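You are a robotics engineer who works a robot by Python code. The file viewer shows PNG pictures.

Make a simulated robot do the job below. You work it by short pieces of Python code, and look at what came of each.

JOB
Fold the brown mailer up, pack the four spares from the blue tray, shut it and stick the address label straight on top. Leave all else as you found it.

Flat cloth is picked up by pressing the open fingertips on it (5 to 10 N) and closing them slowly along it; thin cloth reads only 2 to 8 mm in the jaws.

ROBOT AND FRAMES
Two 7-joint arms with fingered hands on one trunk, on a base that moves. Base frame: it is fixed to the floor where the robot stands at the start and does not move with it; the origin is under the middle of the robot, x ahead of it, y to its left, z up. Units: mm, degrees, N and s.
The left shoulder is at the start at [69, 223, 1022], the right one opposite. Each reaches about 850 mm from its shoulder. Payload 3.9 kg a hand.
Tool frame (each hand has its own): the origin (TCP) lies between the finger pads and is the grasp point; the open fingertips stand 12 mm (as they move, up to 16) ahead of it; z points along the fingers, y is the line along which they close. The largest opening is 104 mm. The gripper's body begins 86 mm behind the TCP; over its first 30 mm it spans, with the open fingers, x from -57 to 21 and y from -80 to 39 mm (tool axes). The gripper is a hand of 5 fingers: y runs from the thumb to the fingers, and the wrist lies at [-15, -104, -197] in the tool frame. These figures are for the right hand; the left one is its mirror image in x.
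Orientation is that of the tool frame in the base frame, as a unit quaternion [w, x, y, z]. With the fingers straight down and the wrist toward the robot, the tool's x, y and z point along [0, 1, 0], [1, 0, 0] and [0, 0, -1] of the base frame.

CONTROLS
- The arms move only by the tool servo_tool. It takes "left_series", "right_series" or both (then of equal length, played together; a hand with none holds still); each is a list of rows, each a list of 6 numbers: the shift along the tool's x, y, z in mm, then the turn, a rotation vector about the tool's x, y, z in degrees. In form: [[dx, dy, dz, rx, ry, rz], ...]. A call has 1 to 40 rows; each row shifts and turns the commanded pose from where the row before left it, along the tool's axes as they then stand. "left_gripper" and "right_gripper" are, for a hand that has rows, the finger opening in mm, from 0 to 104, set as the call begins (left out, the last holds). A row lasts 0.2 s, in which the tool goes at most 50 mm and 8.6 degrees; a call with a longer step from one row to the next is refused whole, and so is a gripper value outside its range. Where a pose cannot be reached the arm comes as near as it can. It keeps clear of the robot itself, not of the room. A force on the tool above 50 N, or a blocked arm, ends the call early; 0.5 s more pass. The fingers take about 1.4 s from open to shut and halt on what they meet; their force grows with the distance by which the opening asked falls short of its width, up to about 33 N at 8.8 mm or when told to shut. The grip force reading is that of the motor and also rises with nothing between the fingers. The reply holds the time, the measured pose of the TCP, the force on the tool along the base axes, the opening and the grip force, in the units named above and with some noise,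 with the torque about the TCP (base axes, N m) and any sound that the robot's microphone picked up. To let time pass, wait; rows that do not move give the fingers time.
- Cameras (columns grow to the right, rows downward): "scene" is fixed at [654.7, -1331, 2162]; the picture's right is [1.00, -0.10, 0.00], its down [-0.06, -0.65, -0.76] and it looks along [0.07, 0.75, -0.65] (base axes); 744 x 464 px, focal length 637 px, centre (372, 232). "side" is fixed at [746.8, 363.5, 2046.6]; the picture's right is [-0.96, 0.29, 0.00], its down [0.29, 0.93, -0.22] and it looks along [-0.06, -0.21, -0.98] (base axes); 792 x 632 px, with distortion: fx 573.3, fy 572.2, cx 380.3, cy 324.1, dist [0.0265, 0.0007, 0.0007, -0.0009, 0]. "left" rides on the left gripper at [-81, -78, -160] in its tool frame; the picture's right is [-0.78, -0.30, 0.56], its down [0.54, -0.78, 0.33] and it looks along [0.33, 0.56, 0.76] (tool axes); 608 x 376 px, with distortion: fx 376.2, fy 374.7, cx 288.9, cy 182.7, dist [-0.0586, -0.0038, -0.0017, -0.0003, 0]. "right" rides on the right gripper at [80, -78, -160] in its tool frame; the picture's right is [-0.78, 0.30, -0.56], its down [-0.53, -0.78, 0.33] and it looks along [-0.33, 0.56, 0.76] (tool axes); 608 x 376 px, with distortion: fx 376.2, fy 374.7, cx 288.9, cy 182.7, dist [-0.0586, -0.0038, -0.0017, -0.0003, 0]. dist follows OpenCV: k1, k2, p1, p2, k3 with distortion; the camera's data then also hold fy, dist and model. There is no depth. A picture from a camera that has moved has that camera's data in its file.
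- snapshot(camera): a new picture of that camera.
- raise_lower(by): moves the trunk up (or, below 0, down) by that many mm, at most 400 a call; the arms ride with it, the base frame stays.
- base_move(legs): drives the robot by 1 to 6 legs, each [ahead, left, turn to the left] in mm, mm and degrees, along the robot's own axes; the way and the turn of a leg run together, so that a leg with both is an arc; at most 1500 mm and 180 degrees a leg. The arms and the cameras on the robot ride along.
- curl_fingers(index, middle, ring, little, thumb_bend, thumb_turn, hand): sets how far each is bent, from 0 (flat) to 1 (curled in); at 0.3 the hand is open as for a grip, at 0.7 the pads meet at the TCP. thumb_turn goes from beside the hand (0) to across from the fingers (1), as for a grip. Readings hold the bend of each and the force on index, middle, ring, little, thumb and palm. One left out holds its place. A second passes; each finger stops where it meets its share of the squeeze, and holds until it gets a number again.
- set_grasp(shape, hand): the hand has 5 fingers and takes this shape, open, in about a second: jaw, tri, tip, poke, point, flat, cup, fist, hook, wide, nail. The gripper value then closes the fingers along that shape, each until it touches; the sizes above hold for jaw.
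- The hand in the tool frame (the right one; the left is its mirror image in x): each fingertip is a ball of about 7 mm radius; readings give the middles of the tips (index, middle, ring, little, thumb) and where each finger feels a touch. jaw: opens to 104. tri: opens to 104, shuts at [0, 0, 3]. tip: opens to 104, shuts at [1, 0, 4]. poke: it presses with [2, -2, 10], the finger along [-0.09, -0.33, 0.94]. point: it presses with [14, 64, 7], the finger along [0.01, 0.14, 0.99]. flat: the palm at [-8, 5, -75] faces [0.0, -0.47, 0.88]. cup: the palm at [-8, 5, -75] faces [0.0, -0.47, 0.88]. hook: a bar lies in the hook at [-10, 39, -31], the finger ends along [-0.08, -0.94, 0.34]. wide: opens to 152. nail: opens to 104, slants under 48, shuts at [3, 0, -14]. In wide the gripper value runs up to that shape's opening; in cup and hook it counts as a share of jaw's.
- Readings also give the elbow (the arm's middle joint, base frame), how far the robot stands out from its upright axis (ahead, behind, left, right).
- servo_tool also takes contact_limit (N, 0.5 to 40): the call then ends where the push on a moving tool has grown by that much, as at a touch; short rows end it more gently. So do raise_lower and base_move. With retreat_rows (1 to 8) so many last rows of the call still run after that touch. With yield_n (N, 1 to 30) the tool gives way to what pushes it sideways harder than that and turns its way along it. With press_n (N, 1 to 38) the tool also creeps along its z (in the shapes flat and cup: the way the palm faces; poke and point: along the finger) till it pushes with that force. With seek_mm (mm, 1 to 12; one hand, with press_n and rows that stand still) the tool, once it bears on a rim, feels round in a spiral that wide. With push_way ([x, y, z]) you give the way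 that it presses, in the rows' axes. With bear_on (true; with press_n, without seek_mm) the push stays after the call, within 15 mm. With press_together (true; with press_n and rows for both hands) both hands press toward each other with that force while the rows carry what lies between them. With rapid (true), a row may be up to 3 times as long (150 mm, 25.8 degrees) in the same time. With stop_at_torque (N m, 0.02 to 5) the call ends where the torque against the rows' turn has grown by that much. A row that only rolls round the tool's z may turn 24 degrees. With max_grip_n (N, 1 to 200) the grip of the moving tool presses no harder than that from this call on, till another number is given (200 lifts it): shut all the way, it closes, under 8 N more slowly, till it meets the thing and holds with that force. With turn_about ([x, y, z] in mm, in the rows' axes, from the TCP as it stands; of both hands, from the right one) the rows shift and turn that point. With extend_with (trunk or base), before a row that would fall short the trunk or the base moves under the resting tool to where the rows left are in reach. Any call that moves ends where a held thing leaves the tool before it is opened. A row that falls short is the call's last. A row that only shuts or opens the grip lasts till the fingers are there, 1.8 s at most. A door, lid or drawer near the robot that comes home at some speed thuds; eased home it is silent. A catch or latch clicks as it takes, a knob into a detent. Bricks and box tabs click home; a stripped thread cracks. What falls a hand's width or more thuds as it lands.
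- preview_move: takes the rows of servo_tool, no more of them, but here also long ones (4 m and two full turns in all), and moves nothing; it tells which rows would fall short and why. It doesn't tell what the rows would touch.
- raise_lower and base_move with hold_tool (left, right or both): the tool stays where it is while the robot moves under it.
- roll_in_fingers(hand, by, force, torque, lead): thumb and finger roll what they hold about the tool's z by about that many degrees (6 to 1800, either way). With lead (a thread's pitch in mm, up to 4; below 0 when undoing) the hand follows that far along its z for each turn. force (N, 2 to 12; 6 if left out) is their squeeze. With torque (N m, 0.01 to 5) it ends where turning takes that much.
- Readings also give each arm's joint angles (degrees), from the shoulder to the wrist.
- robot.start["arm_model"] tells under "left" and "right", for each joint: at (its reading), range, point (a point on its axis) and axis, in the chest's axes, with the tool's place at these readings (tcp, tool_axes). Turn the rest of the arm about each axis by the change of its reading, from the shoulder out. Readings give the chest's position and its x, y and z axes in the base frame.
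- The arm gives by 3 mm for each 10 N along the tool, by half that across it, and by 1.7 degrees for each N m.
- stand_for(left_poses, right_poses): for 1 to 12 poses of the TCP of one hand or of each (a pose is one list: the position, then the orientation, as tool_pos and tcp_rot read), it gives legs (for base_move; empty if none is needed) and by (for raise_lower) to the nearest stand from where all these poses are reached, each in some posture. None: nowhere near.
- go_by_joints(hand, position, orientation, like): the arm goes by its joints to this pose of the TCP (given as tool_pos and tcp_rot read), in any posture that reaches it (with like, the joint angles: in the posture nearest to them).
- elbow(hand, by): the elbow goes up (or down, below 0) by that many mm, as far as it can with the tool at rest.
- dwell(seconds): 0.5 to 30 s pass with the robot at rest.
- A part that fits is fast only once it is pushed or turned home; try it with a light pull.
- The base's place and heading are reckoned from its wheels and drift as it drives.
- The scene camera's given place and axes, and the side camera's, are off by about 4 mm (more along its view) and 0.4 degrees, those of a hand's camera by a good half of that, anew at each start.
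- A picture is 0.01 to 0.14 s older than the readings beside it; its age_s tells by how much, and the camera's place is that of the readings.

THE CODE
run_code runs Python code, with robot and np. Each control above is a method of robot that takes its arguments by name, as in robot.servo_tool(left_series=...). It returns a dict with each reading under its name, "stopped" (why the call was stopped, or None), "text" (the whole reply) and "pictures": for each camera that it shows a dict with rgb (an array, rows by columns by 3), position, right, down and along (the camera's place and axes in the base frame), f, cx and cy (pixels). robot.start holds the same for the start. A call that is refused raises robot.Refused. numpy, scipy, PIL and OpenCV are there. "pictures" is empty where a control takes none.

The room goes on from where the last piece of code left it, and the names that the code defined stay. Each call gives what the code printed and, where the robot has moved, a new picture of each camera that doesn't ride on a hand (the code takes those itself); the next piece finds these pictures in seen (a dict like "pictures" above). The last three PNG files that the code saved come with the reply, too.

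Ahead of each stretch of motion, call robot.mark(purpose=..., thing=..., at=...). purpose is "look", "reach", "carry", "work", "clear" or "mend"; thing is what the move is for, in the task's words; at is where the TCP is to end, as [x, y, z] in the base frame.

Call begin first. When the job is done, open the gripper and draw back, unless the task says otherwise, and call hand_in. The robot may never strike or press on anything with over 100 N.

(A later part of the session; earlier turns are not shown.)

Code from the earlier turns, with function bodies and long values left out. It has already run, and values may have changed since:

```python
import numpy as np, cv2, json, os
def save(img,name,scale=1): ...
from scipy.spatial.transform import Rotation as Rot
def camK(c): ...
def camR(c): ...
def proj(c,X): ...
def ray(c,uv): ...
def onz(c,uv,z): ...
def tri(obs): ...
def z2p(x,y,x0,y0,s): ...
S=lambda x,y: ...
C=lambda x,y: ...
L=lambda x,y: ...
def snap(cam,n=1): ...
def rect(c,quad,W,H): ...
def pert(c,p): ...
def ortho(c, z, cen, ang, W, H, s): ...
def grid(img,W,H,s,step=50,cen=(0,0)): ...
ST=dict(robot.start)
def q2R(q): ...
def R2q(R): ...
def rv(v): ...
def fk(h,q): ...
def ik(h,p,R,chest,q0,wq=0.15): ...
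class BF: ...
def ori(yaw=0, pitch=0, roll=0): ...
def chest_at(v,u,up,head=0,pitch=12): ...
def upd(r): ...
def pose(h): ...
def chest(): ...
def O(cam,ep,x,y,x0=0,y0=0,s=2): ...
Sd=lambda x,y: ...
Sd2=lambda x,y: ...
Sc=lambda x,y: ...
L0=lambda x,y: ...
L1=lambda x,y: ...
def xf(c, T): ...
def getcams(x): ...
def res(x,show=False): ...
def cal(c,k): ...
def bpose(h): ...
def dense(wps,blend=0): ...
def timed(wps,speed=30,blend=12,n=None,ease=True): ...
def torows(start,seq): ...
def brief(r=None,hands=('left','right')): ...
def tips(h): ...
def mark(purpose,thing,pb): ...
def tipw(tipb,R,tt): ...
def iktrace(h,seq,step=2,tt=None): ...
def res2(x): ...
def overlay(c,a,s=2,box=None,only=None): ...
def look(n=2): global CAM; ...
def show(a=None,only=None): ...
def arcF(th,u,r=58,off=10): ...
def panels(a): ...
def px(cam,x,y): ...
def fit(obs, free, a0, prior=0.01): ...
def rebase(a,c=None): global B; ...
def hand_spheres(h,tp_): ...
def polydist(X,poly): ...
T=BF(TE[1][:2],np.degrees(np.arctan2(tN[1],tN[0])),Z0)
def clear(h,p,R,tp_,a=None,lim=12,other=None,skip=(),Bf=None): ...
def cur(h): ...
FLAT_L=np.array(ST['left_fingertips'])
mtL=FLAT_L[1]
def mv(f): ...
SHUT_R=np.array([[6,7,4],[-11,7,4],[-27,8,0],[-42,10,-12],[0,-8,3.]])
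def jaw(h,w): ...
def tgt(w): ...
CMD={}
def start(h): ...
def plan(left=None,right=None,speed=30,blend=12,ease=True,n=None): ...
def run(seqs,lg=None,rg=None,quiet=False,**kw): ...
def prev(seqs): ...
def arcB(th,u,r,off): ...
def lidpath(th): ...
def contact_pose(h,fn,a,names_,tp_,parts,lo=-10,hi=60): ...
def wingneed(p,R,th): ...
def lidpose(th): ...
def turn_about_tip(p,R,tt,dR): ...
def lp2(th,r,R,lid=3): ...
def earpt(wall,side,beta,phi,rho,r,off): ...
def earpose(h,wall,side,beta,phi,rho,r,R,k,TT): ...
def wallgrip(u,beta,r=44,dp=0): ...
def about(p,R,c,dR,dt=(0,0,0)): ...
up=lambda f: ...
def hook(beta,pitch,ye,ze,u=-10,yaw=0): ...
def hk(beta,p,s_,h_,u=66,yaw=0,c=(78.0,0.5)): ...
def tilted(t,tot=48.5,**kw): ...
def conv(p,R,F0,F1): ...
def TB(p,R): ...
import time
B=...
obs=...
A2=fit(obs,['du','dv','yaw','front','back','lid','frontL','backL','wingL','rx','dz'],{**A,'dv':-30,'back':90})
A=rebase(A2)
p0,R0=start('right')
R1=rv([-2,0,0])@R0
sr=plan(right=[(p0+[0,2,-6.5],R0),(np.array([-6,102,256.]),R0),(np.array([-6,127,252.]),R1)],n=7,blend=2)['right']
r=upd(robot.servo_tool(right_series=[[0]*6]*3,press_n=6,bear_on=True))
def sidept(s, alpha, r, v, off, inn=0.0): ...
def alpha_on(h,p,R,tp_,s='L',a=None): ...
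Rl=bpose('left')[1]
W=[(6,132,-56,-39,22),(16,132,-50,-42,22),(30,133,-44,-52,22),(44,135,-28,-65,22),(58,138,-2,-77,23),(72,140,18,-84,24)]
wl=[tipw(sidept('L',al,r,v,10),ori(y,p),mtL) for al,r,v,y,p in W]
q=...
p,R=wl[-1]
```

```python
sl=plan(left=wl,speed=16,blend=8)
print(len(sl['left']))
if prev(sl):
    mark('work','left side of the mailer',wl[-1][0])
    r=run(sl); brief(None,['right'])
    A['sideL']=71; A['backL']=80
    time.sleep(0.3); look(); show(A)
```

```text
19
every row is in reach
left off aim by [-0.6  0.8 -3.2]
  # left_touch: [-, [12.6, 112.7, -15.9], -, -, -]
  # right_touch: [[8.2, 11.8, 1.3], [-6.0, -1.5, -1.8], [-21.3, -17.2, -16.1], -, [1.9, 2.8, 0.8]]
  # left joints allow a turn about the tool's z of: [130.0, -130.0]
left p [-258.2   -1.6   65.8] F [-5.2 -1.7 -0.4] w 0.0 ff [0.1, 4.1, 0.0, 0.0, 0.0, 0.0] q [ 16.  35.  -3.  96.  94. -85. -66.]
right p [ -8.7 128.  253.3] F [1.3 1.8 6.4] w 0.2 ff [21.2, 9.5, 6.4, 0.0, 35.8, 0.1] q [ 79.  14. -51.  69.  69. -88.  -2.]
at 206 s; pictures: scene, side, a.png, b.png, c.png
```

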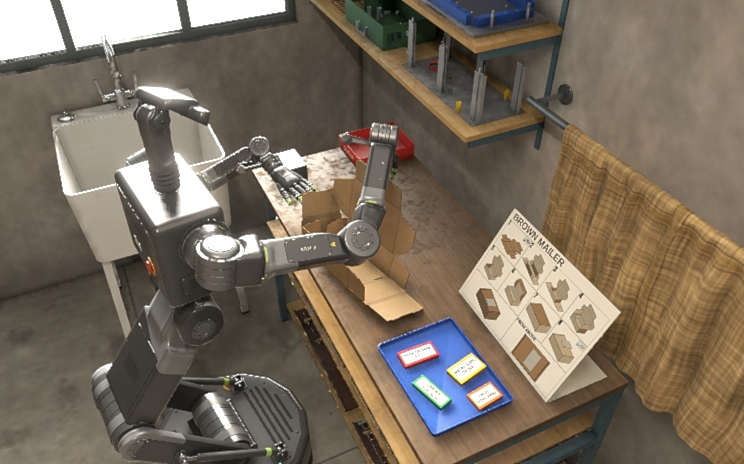

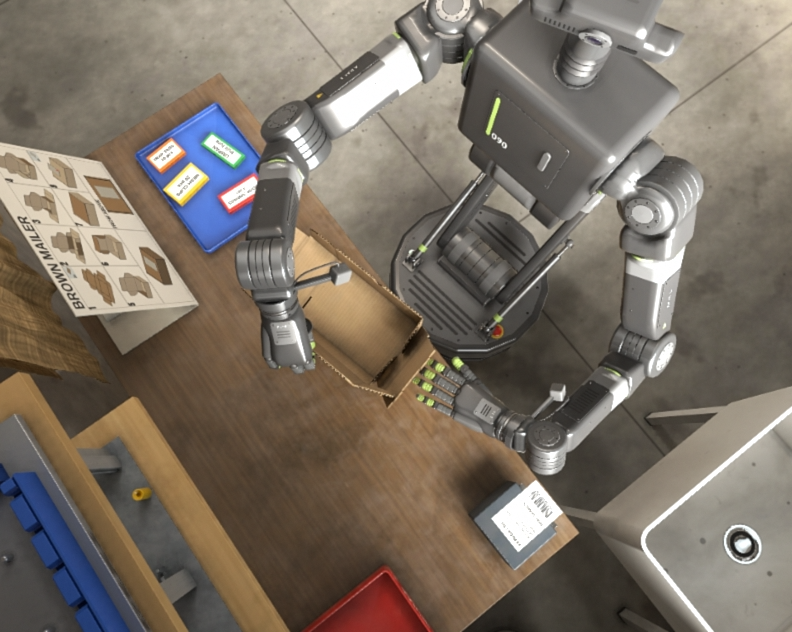

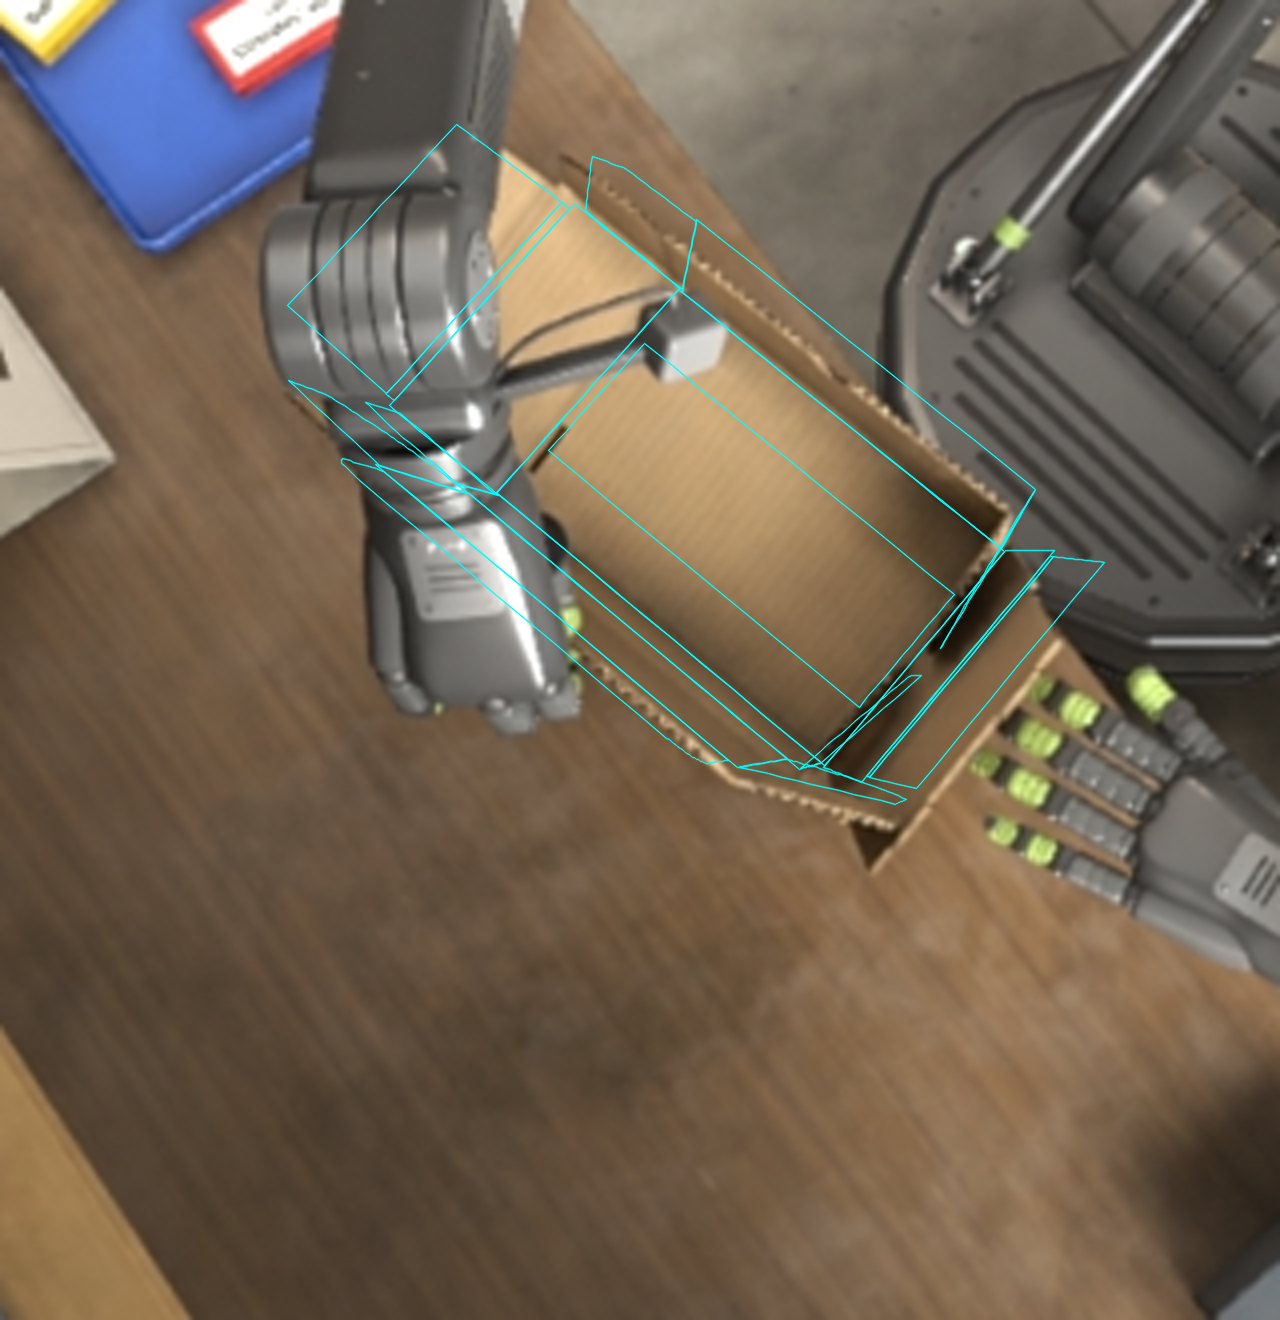

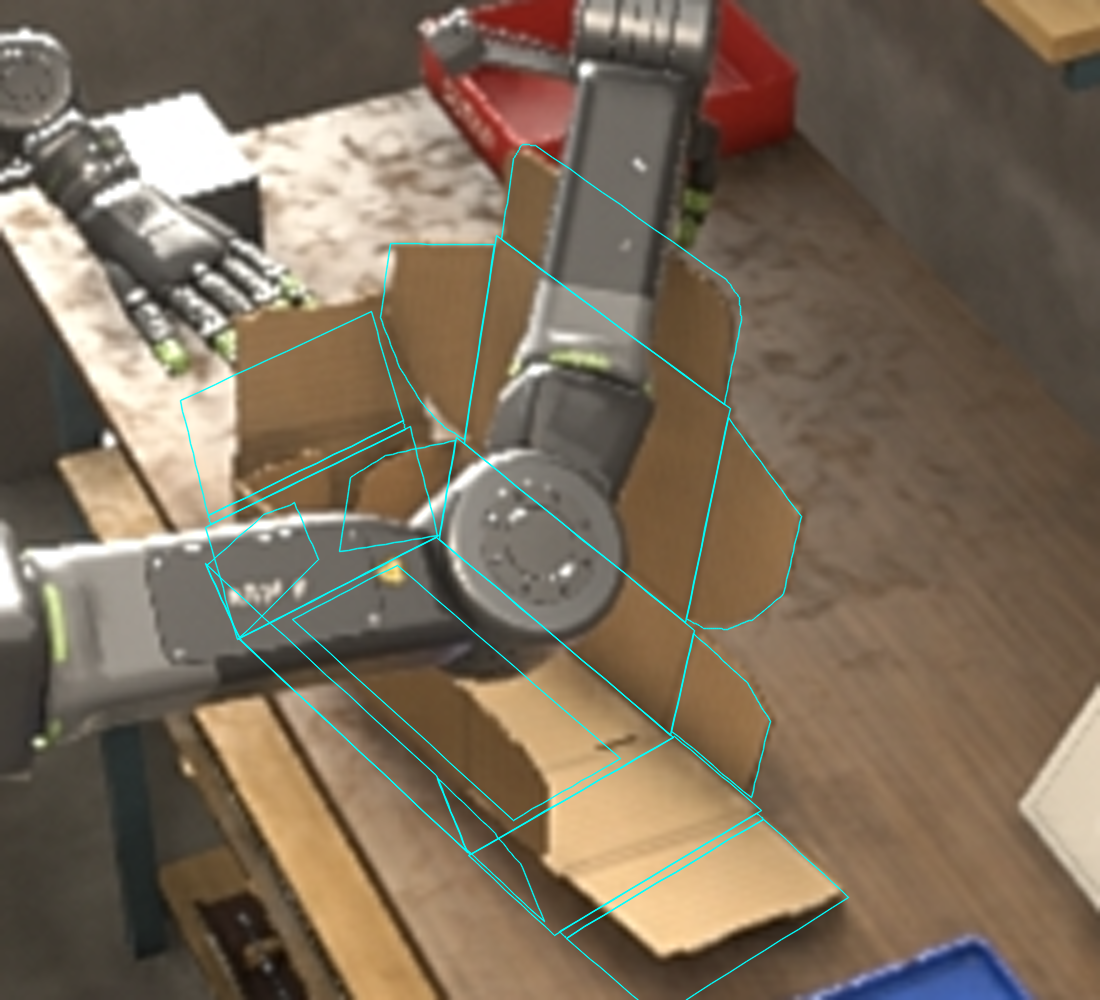

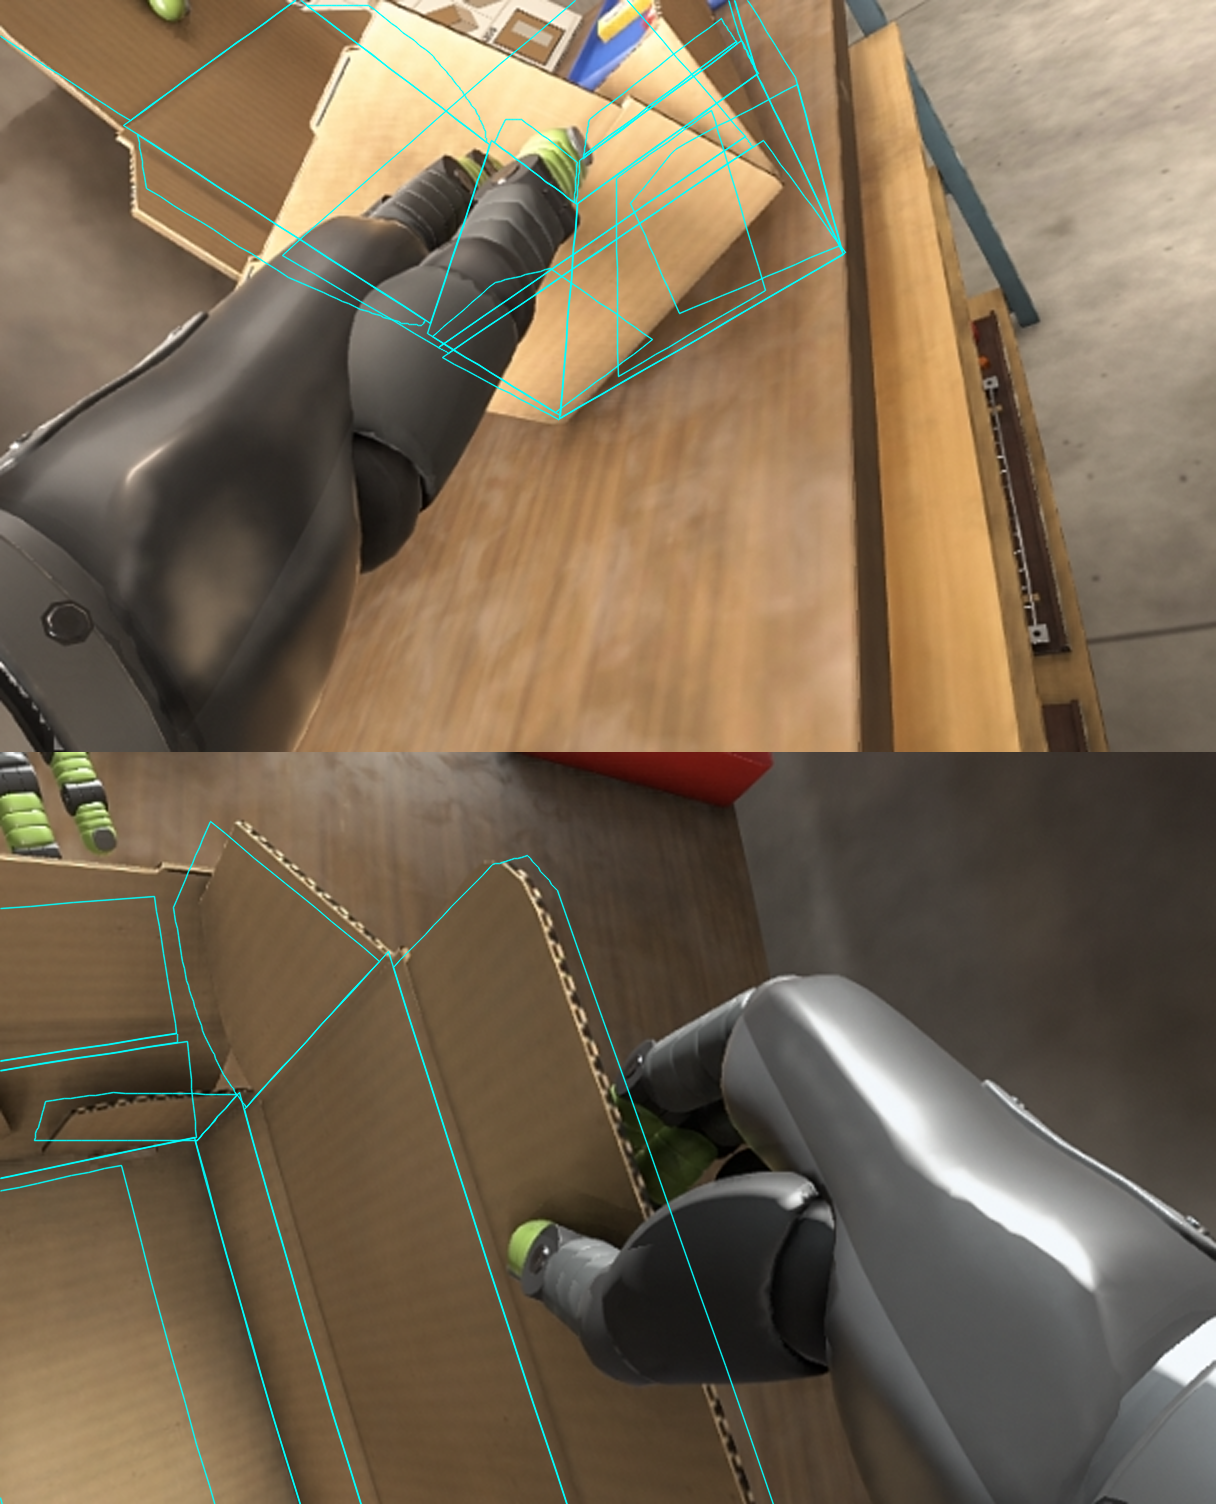

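```python
mark('work','left side of the mailer',start('left')[0])
r=upd(robot.set_grasp(shape='jaw',hand='left')); brief(r)
A['sideL']=55; A['backL']=75
time.sleep(0.4); look(); show(A)
```

```text
# left_touch: [-, [10.2, 72.5, -41.1], -, -, -]
  # right_touch: [[8.9, 12.9, 0.7], [-6.1, -1.7, -2.8], [-20.9, -17.3, -16.1], -, [2.8, 2.8, 0.5]]
left p [-258.7   -0.1   67.1] F [-0.7  0.4 -0.1] w 100.1 ff [0.0, 0.6, 0.0, 0.1, 0.1, 0.1] q [ 17.  35.  -3.  96.  93. -84. -66.]
right p [ -8.3 128.1 253.4] F [2.1 1.5 6.3] w 0.1 ff [19.7, 8.3, 7.4, 0.1, 34.9, 0.1] q [ 79.  13. -51.  69.  69. -88.  -2.]
at 207 s; pictures: scene, side, a.png, b.png, c.png
```

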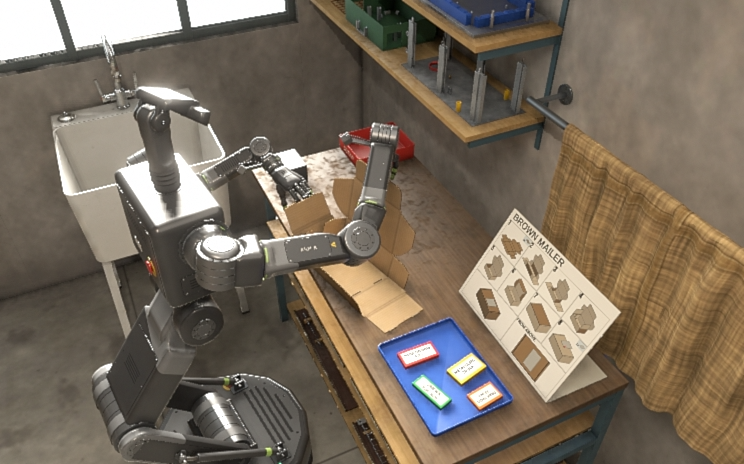

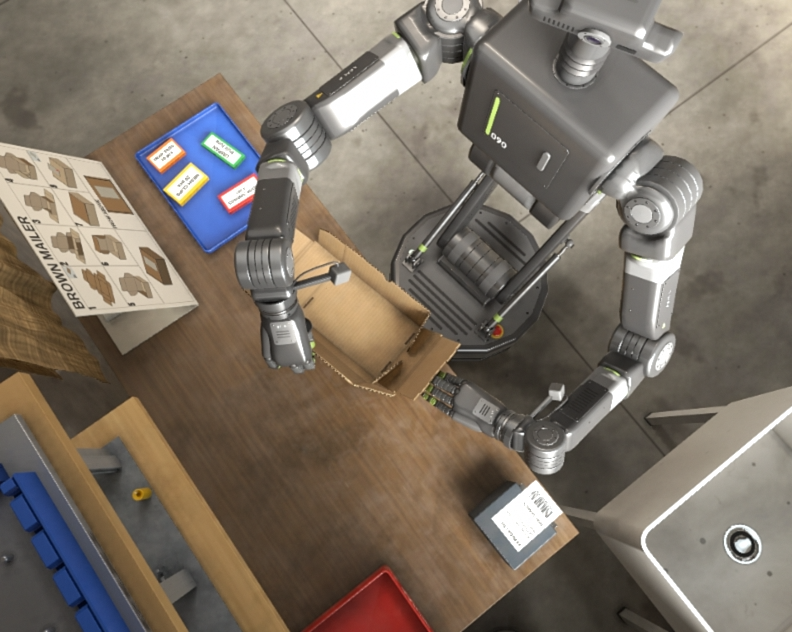

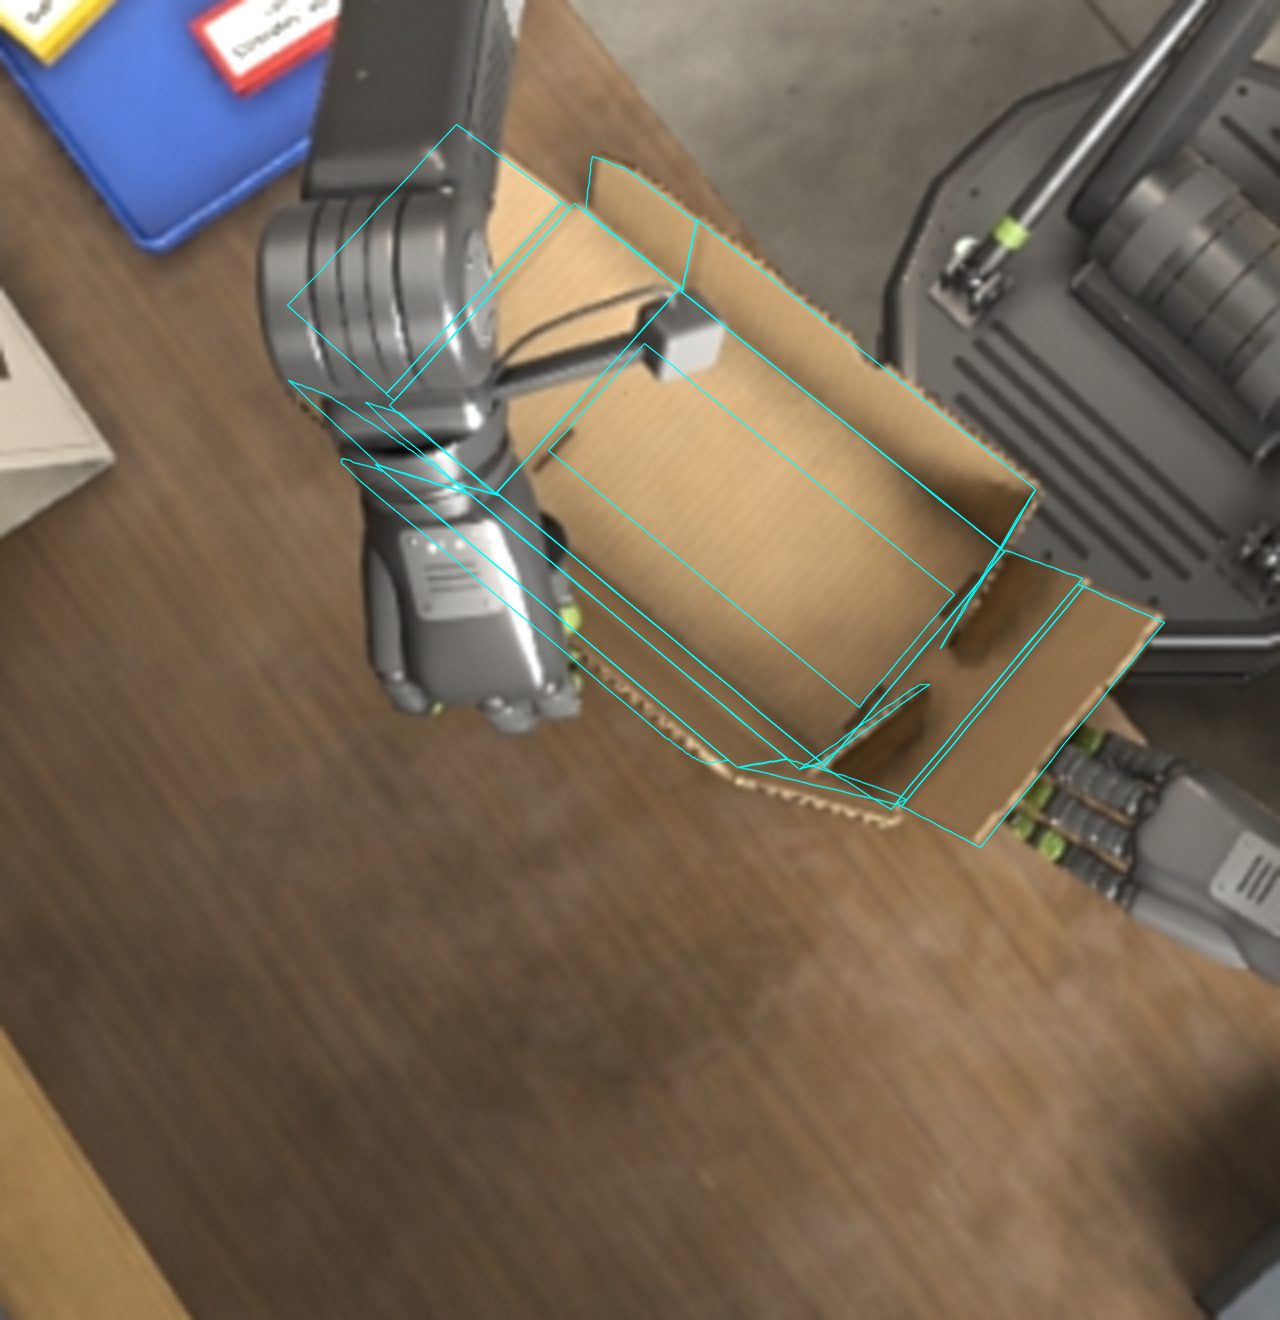

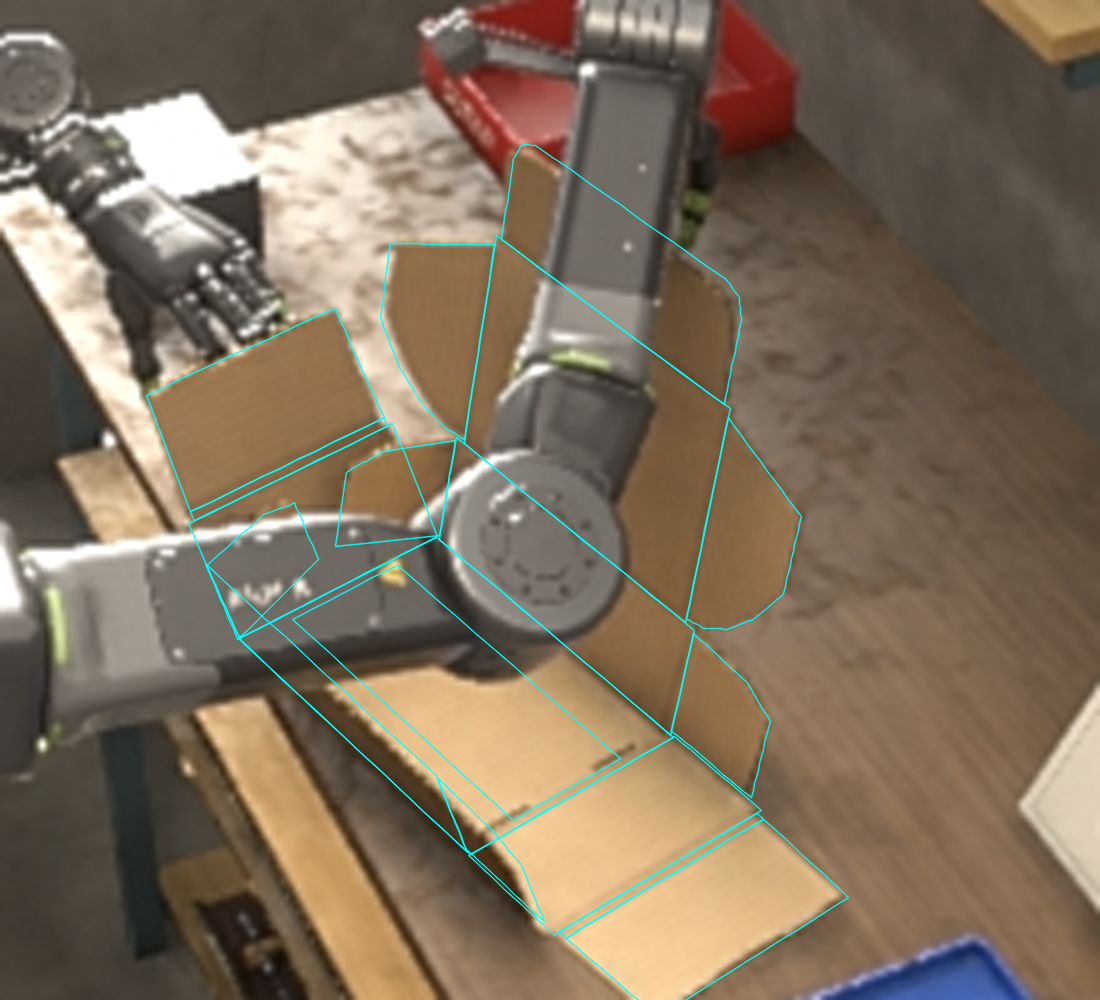

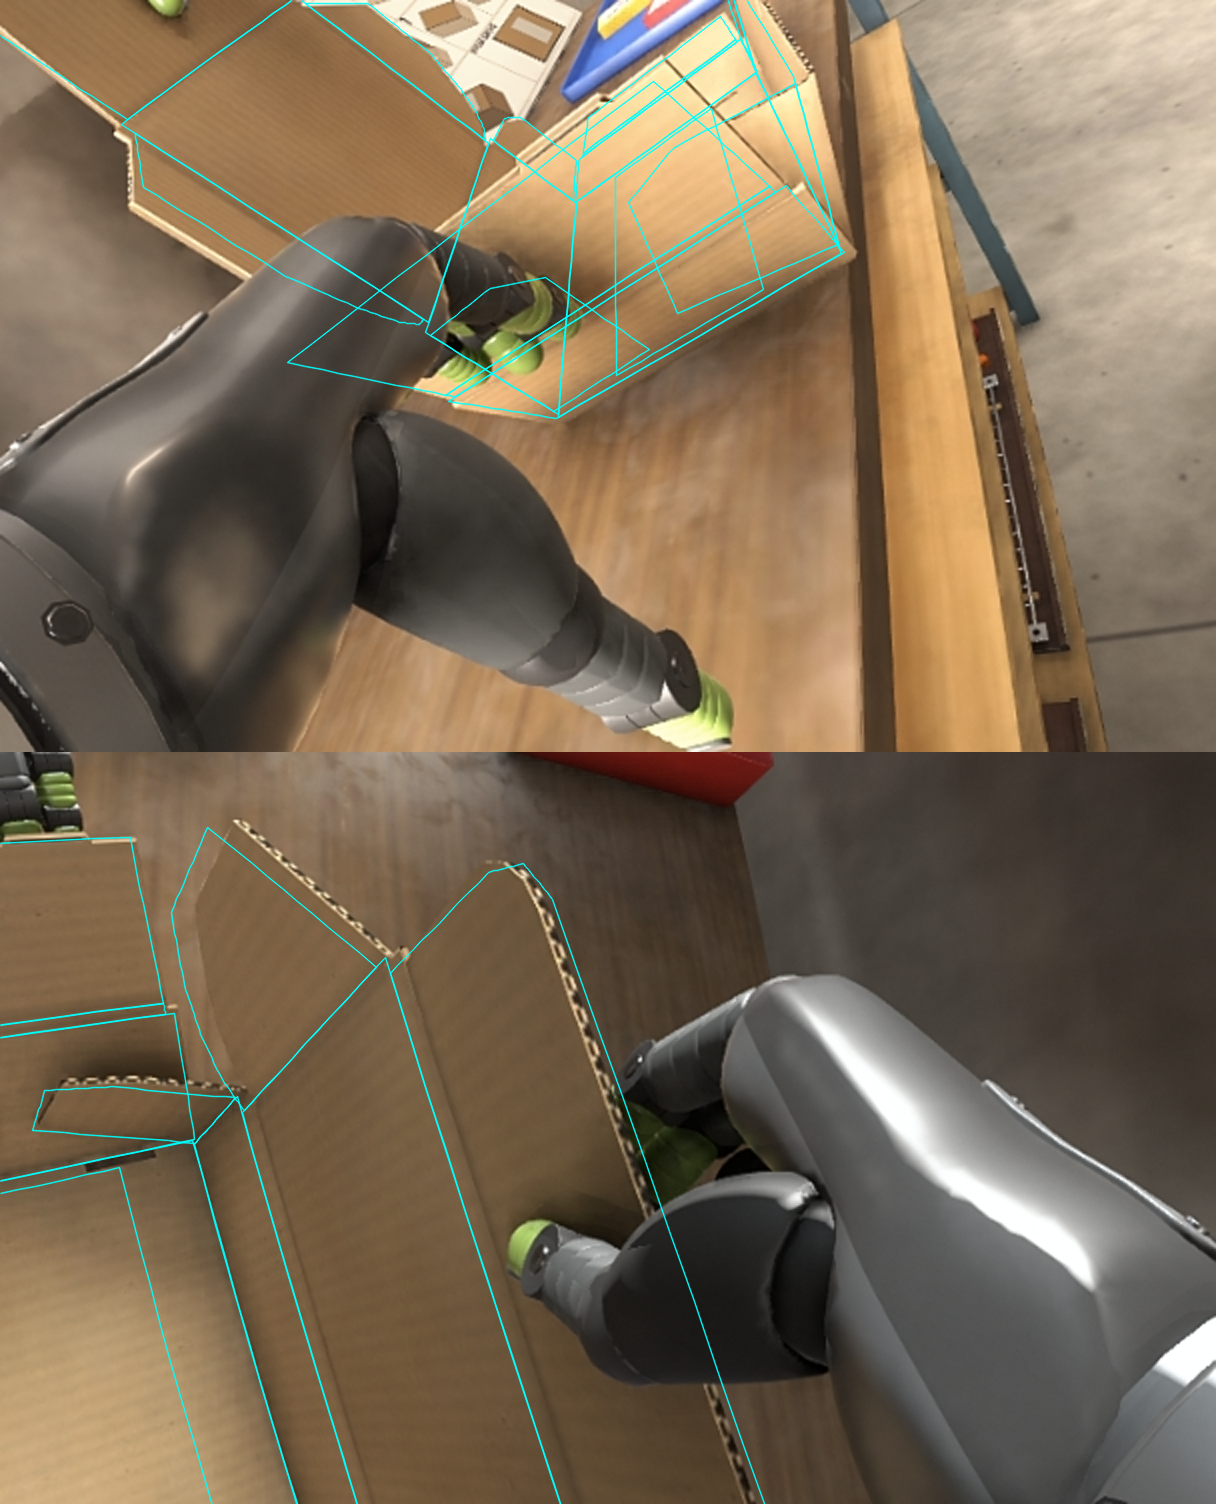

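```python
print(np.array(ST['left_fingertips']))
JL=np.array(ST['left_fingertips']); jm=JL[1]
W=[(sidept('L',66,122,13,17),-85,24),(sidept('L',78,134,10,11),-86,25),(sidept('L',90,138,8,10.5),-87,26),
   (sidept('L',91,53,7,10.5,18),-88,26),(sidept('L',91,52,6,10.5,36),-88,26),(sidept('L',91,51,6,10.5,52),-88,26)]
wl=[tipw(t,ori(y,p),jm) for t,y,p in W]
q=np.array(ST['left_joint angles'])
for p,R in wl:
    q,ep,er,pts=ik('left',B.w(p),B.R@R,chest(),q)
    print(np.round(p+R@jm),alpha_on('left',p,R,JL),np.round(q),round(ep),clear('left',p,R,JL,A,skip=('sideL','inL','spineL'),other=cur('right')))
sl=plan(left=wl,speed=13,blend=5)
print(len(sl['left']))
if prev(sl):
    mark('work','left side of the mailer',wl[-1][0])
    r=run(sl,contact_limit=12); brief(None,['right'])
    A.update(sideL=90,backL=90,frontL=90,inL=52,spL=15)
    time.sleep(0.3); look(); show(A)
```

```text
[[ -6.   58.9   3. ]
 [ 11.5  62.9   3.3]
 [ 28.   66.5  -2.6]
 [ 43.8  58.  -20.3]
 [-10.2 -53.2   4.2]]
[-183.   13.  105.] (np.float64(65.0), 'middle') [ 20.  43. -15.  98. 101. -75. -64.] 0 {}
[-156.   10.  129.] (np.float64(77.0), 'ring_tip') [ 24.  45. -21. 101. 103. -71. -60.] 0 {}
[-128.    8.  138.] (np.float64(89.0), 'middle_tip') [ 28.  44. -25. 102. 103. -68. -58.] 0 {}
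[-107.    7.  138.] (np.float64(98.0), 'middle_tip') [ 30.  43. -29. 102. 102. -67. -57.] 0 {}
[-90.   6. 131.] (np.float64(100.0), 'middle_tip') [ 31.  41. -31. 102. 100. -64. -56.] 0 {}
[-77.   6. 121.] (np.float64(100.0), 'index') [ 31.  40. -33. 101.  99. -63. -56.] 0 {}
13
every row is in reach
left off aim by [-2.5  1.2  0.1]
  # left_touch: [-, [7.6, 61.7, 11.2], -, -, -]
  # right_touch: [[8.0, 11.7, 1.9], [-6.7, -2.0, -3.6], [-20.7, -17.2, -15.6], -, [1.9, 2.4, 1.2]]
  # left joints allow a turn about the tool's z of: [150.0, -130.0]
left p [-136.9   -6.4   96.6] F [-3.2  0.3  1.1] w 103.3 ff [0.1, 2.5, 0.0, 0.0, 0.0, 0.0] q [ 24.  24. -14. 101.  85. -81. -55.]
right p [ -7.7 128.3 252.8] F [1.6 0.9 5.8] w 0.1 ff [20.3, 8.6, 7.1, 0.0, 35.5, 0.0] q [ 79.  14. -51.  70.  69. -88.  -2.]
at 214 s; pictures: scene, side, a.png, b.png, c.png
```

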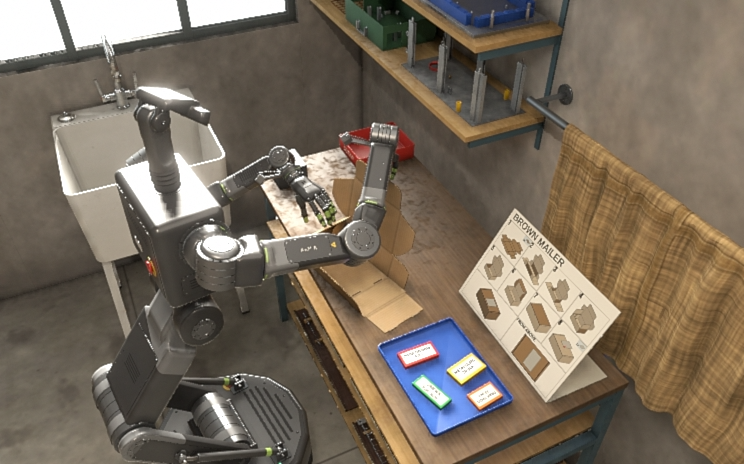

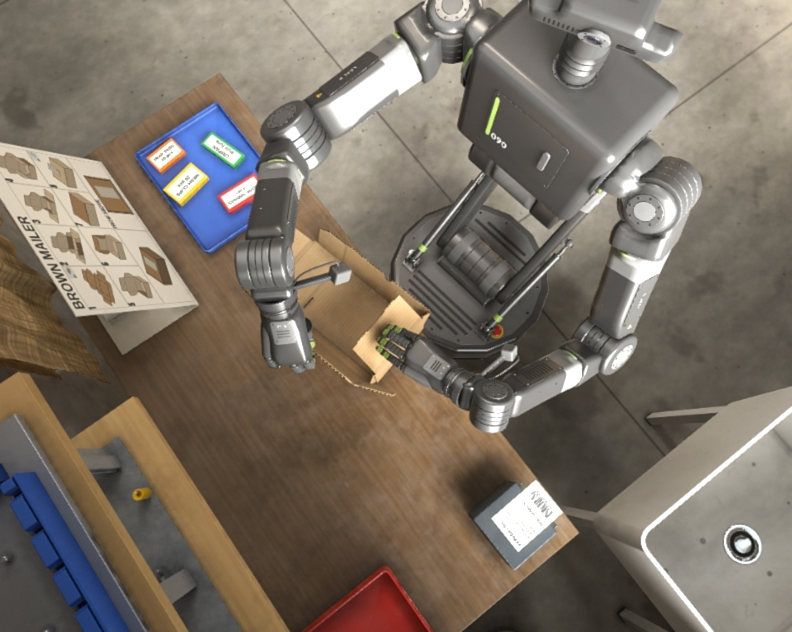

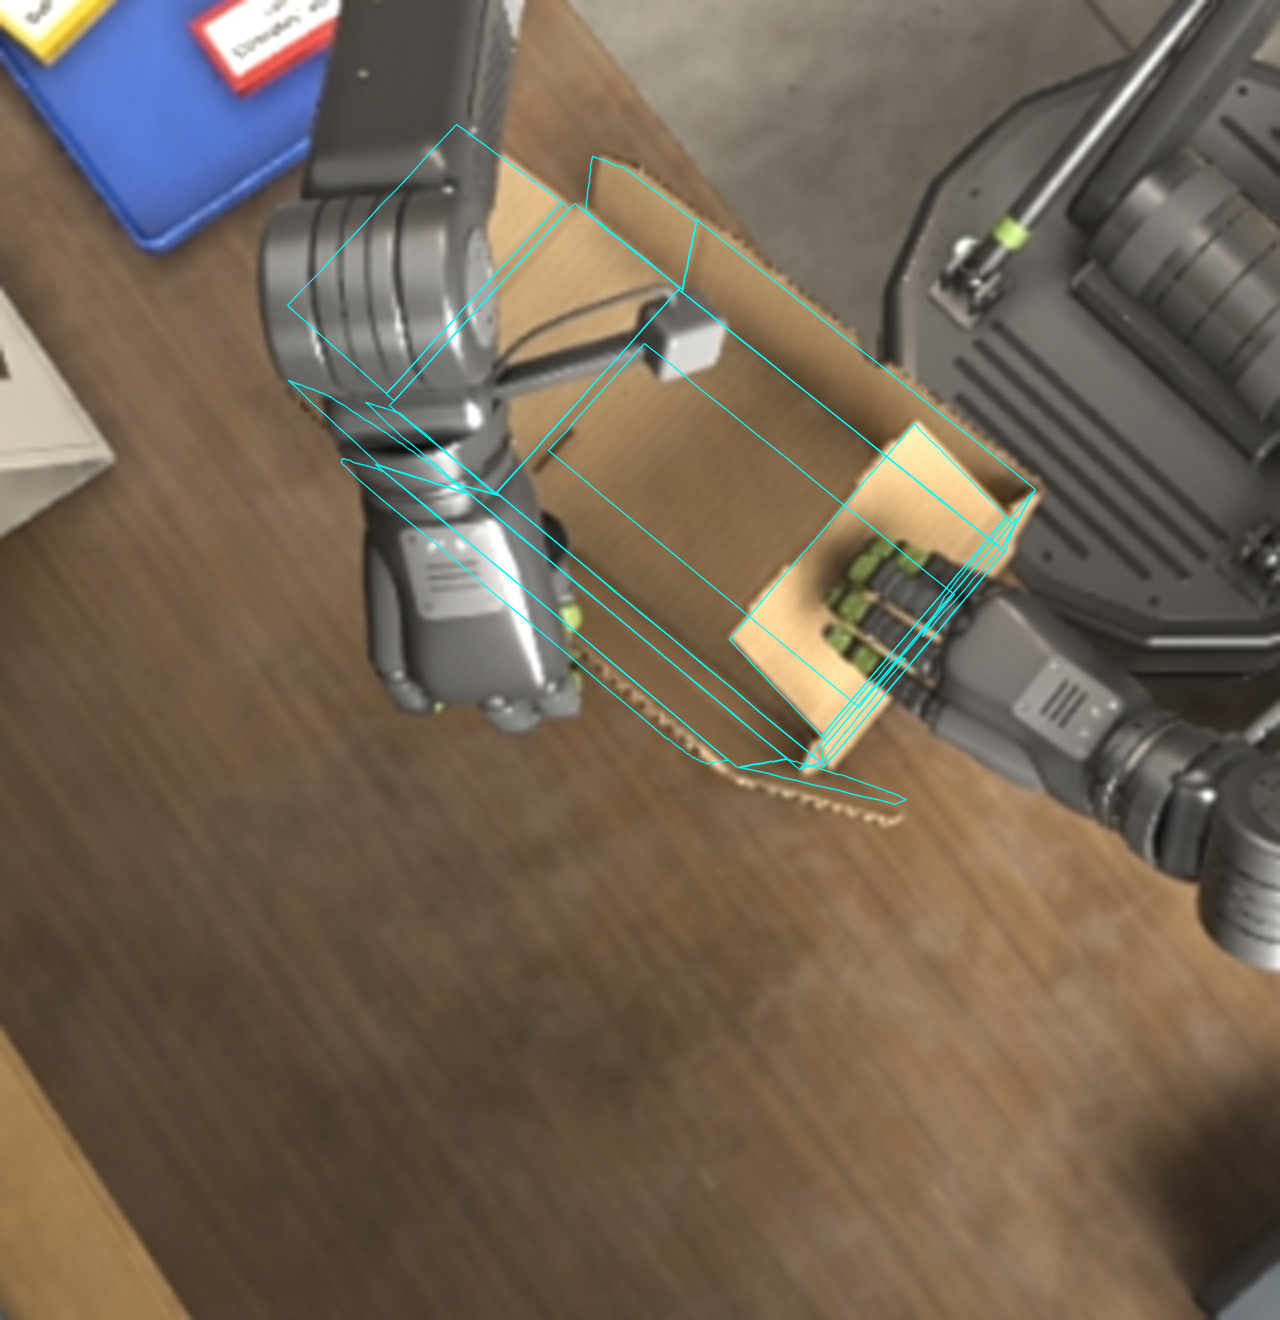

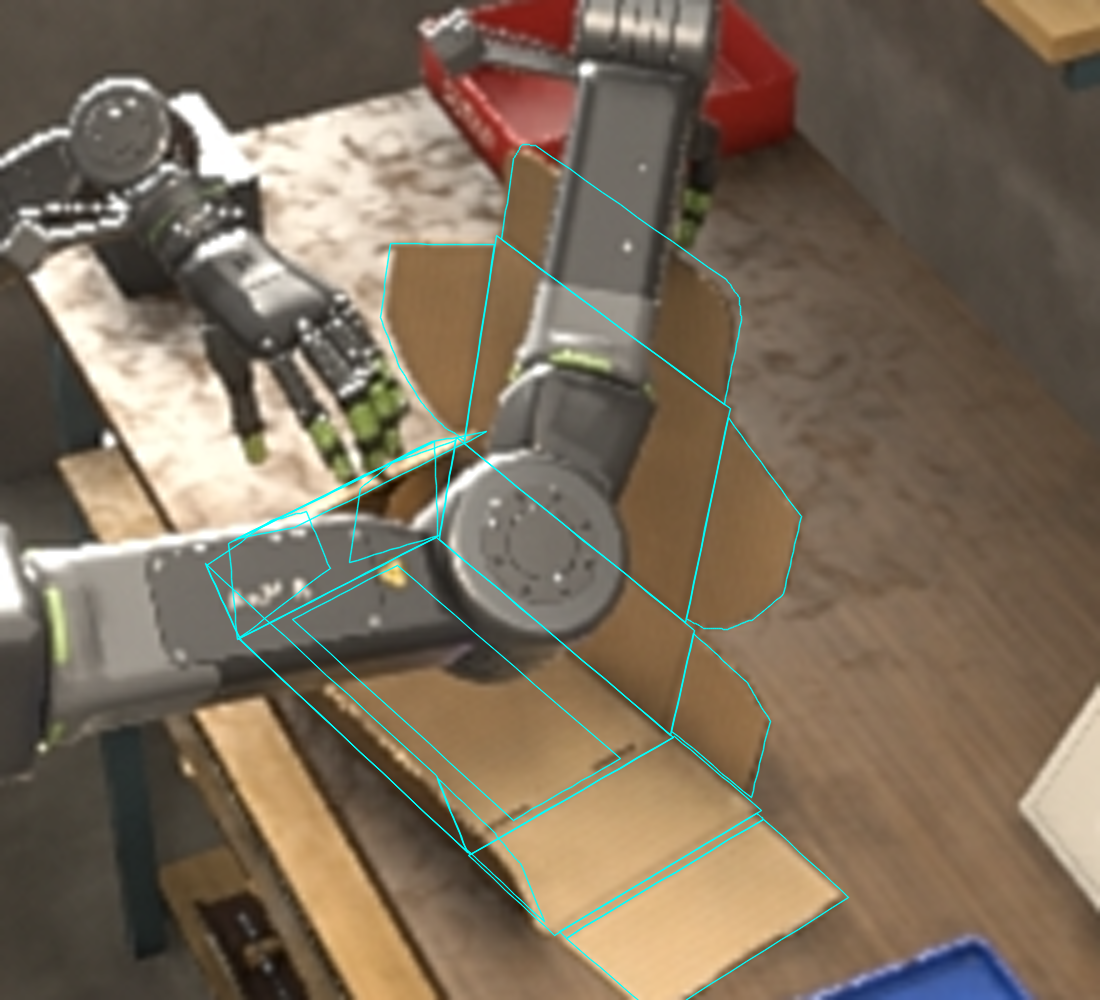

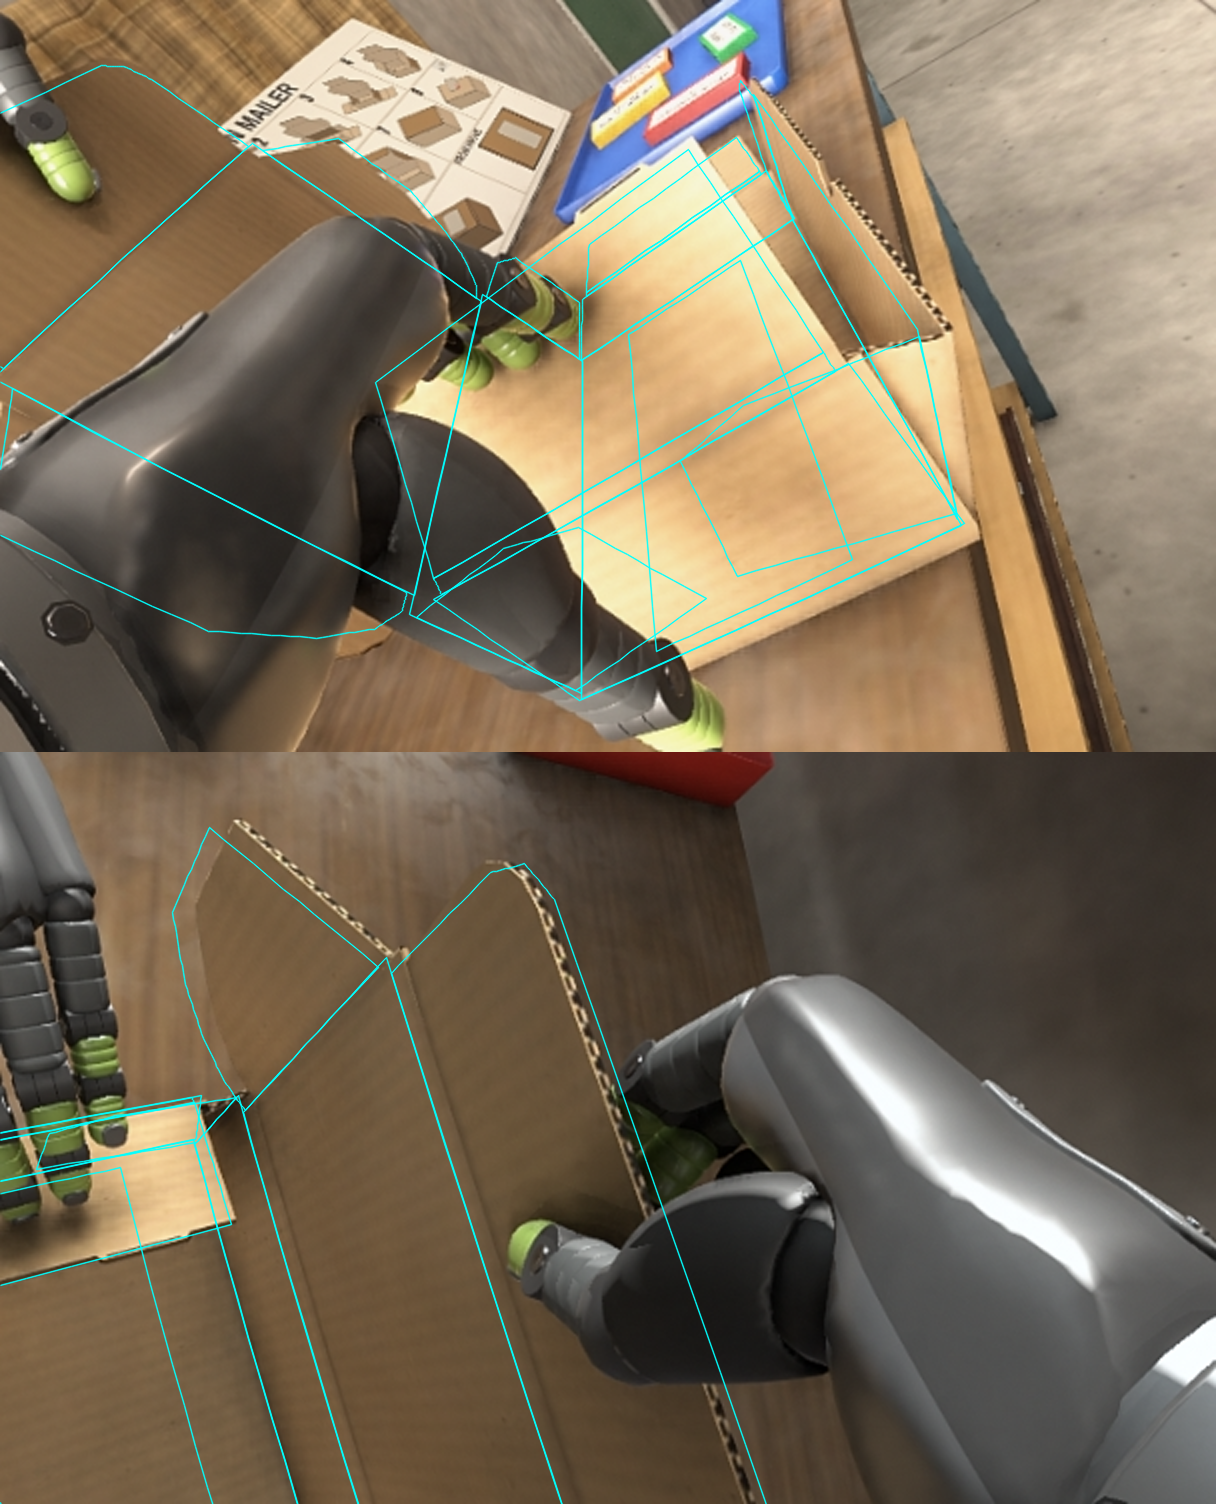

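```python
SH_L=SHUT_R*[-1,1,1]
def jw(w): return SH_L+(JL-SH_L)*w/103.3
print(SH_L)
steps=[(88.5,60,51,26),(74,70,50,26),(59,80,49,25),(58,90,48,24)]
sl=[]
for w,i,rr,pt in steps:
    sl.append(tipw(sidept('L',90,rr,6,10,i),ori(-89,pt),jw(w)[1]))
for z,pt in((78,22),(69,19),(60,16),(52,13),(46,11),(42,9),(40.5,8)):
    R=ori(-89,pt); t=jw(58); p=np.array([0,6,z])-R@t[1]; p[0]=-130-(R@t[4])[0]; sl.append((p,R))
ws=[s[0] for s in steps]+[58]*7
p0,R0=start('right')
pr,Rr=about(p0,R0,[0,76.5,-1.5],rv([7.5,0,0]))
sr=plan(right=[about(p0,R0,[0,76.5,-1.5],rv([a,0,0])) for a in(2.5,5,7.5)],n=len(sl),blend=2)['right']
for k,((p,R),w) in enumerate(zip(sl,ws)):
    t=jw(w)@R.T+p
    print(np.round(t[1]),np.round(t[4]),clear('left',p,R,jw(w),{**A,'back':77+7.5*k/10,'wingL':21},skip=('sideL','inL','spineL','frontL','backL')))
print(pr)
```

```text
[[ -6.   7.   4.]
 [ 11.   7.   4.]
 [ 27.   8.   0.]
 [ 42.  10. -12.]
 [ -0.  -8.   3.]]
[-73.   6. 116.] [-164.  -16.   71.] {}
[-68.   6. 107.] [-146.  -14.   68.] {}
[-65.   6.  98.] [-131.  -12.   67.] {}
[-64.   6.  88.] [-129.  -12.   59.] {}
[-64.   6.  78.] [-130.  -12.   51.] {}
[-62.   6.  69.] [-130.  -12.   46.] {}
[-61.   6.  60.] [-130.  -12.   40.] {}
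[-60.   6.  52.] [-130.  -12.   36.] {}
[-60.   6.  46.] [-130.  -12.   32.] {}
[-59.   6.  42.] [-130.  -12.   31.] {}
[-59.   6.  40.] [-130.  -12.   30.] {}
[ -7.7  94.7 257.4]
at 214 s; pictures: none, as the robot has not moved
```

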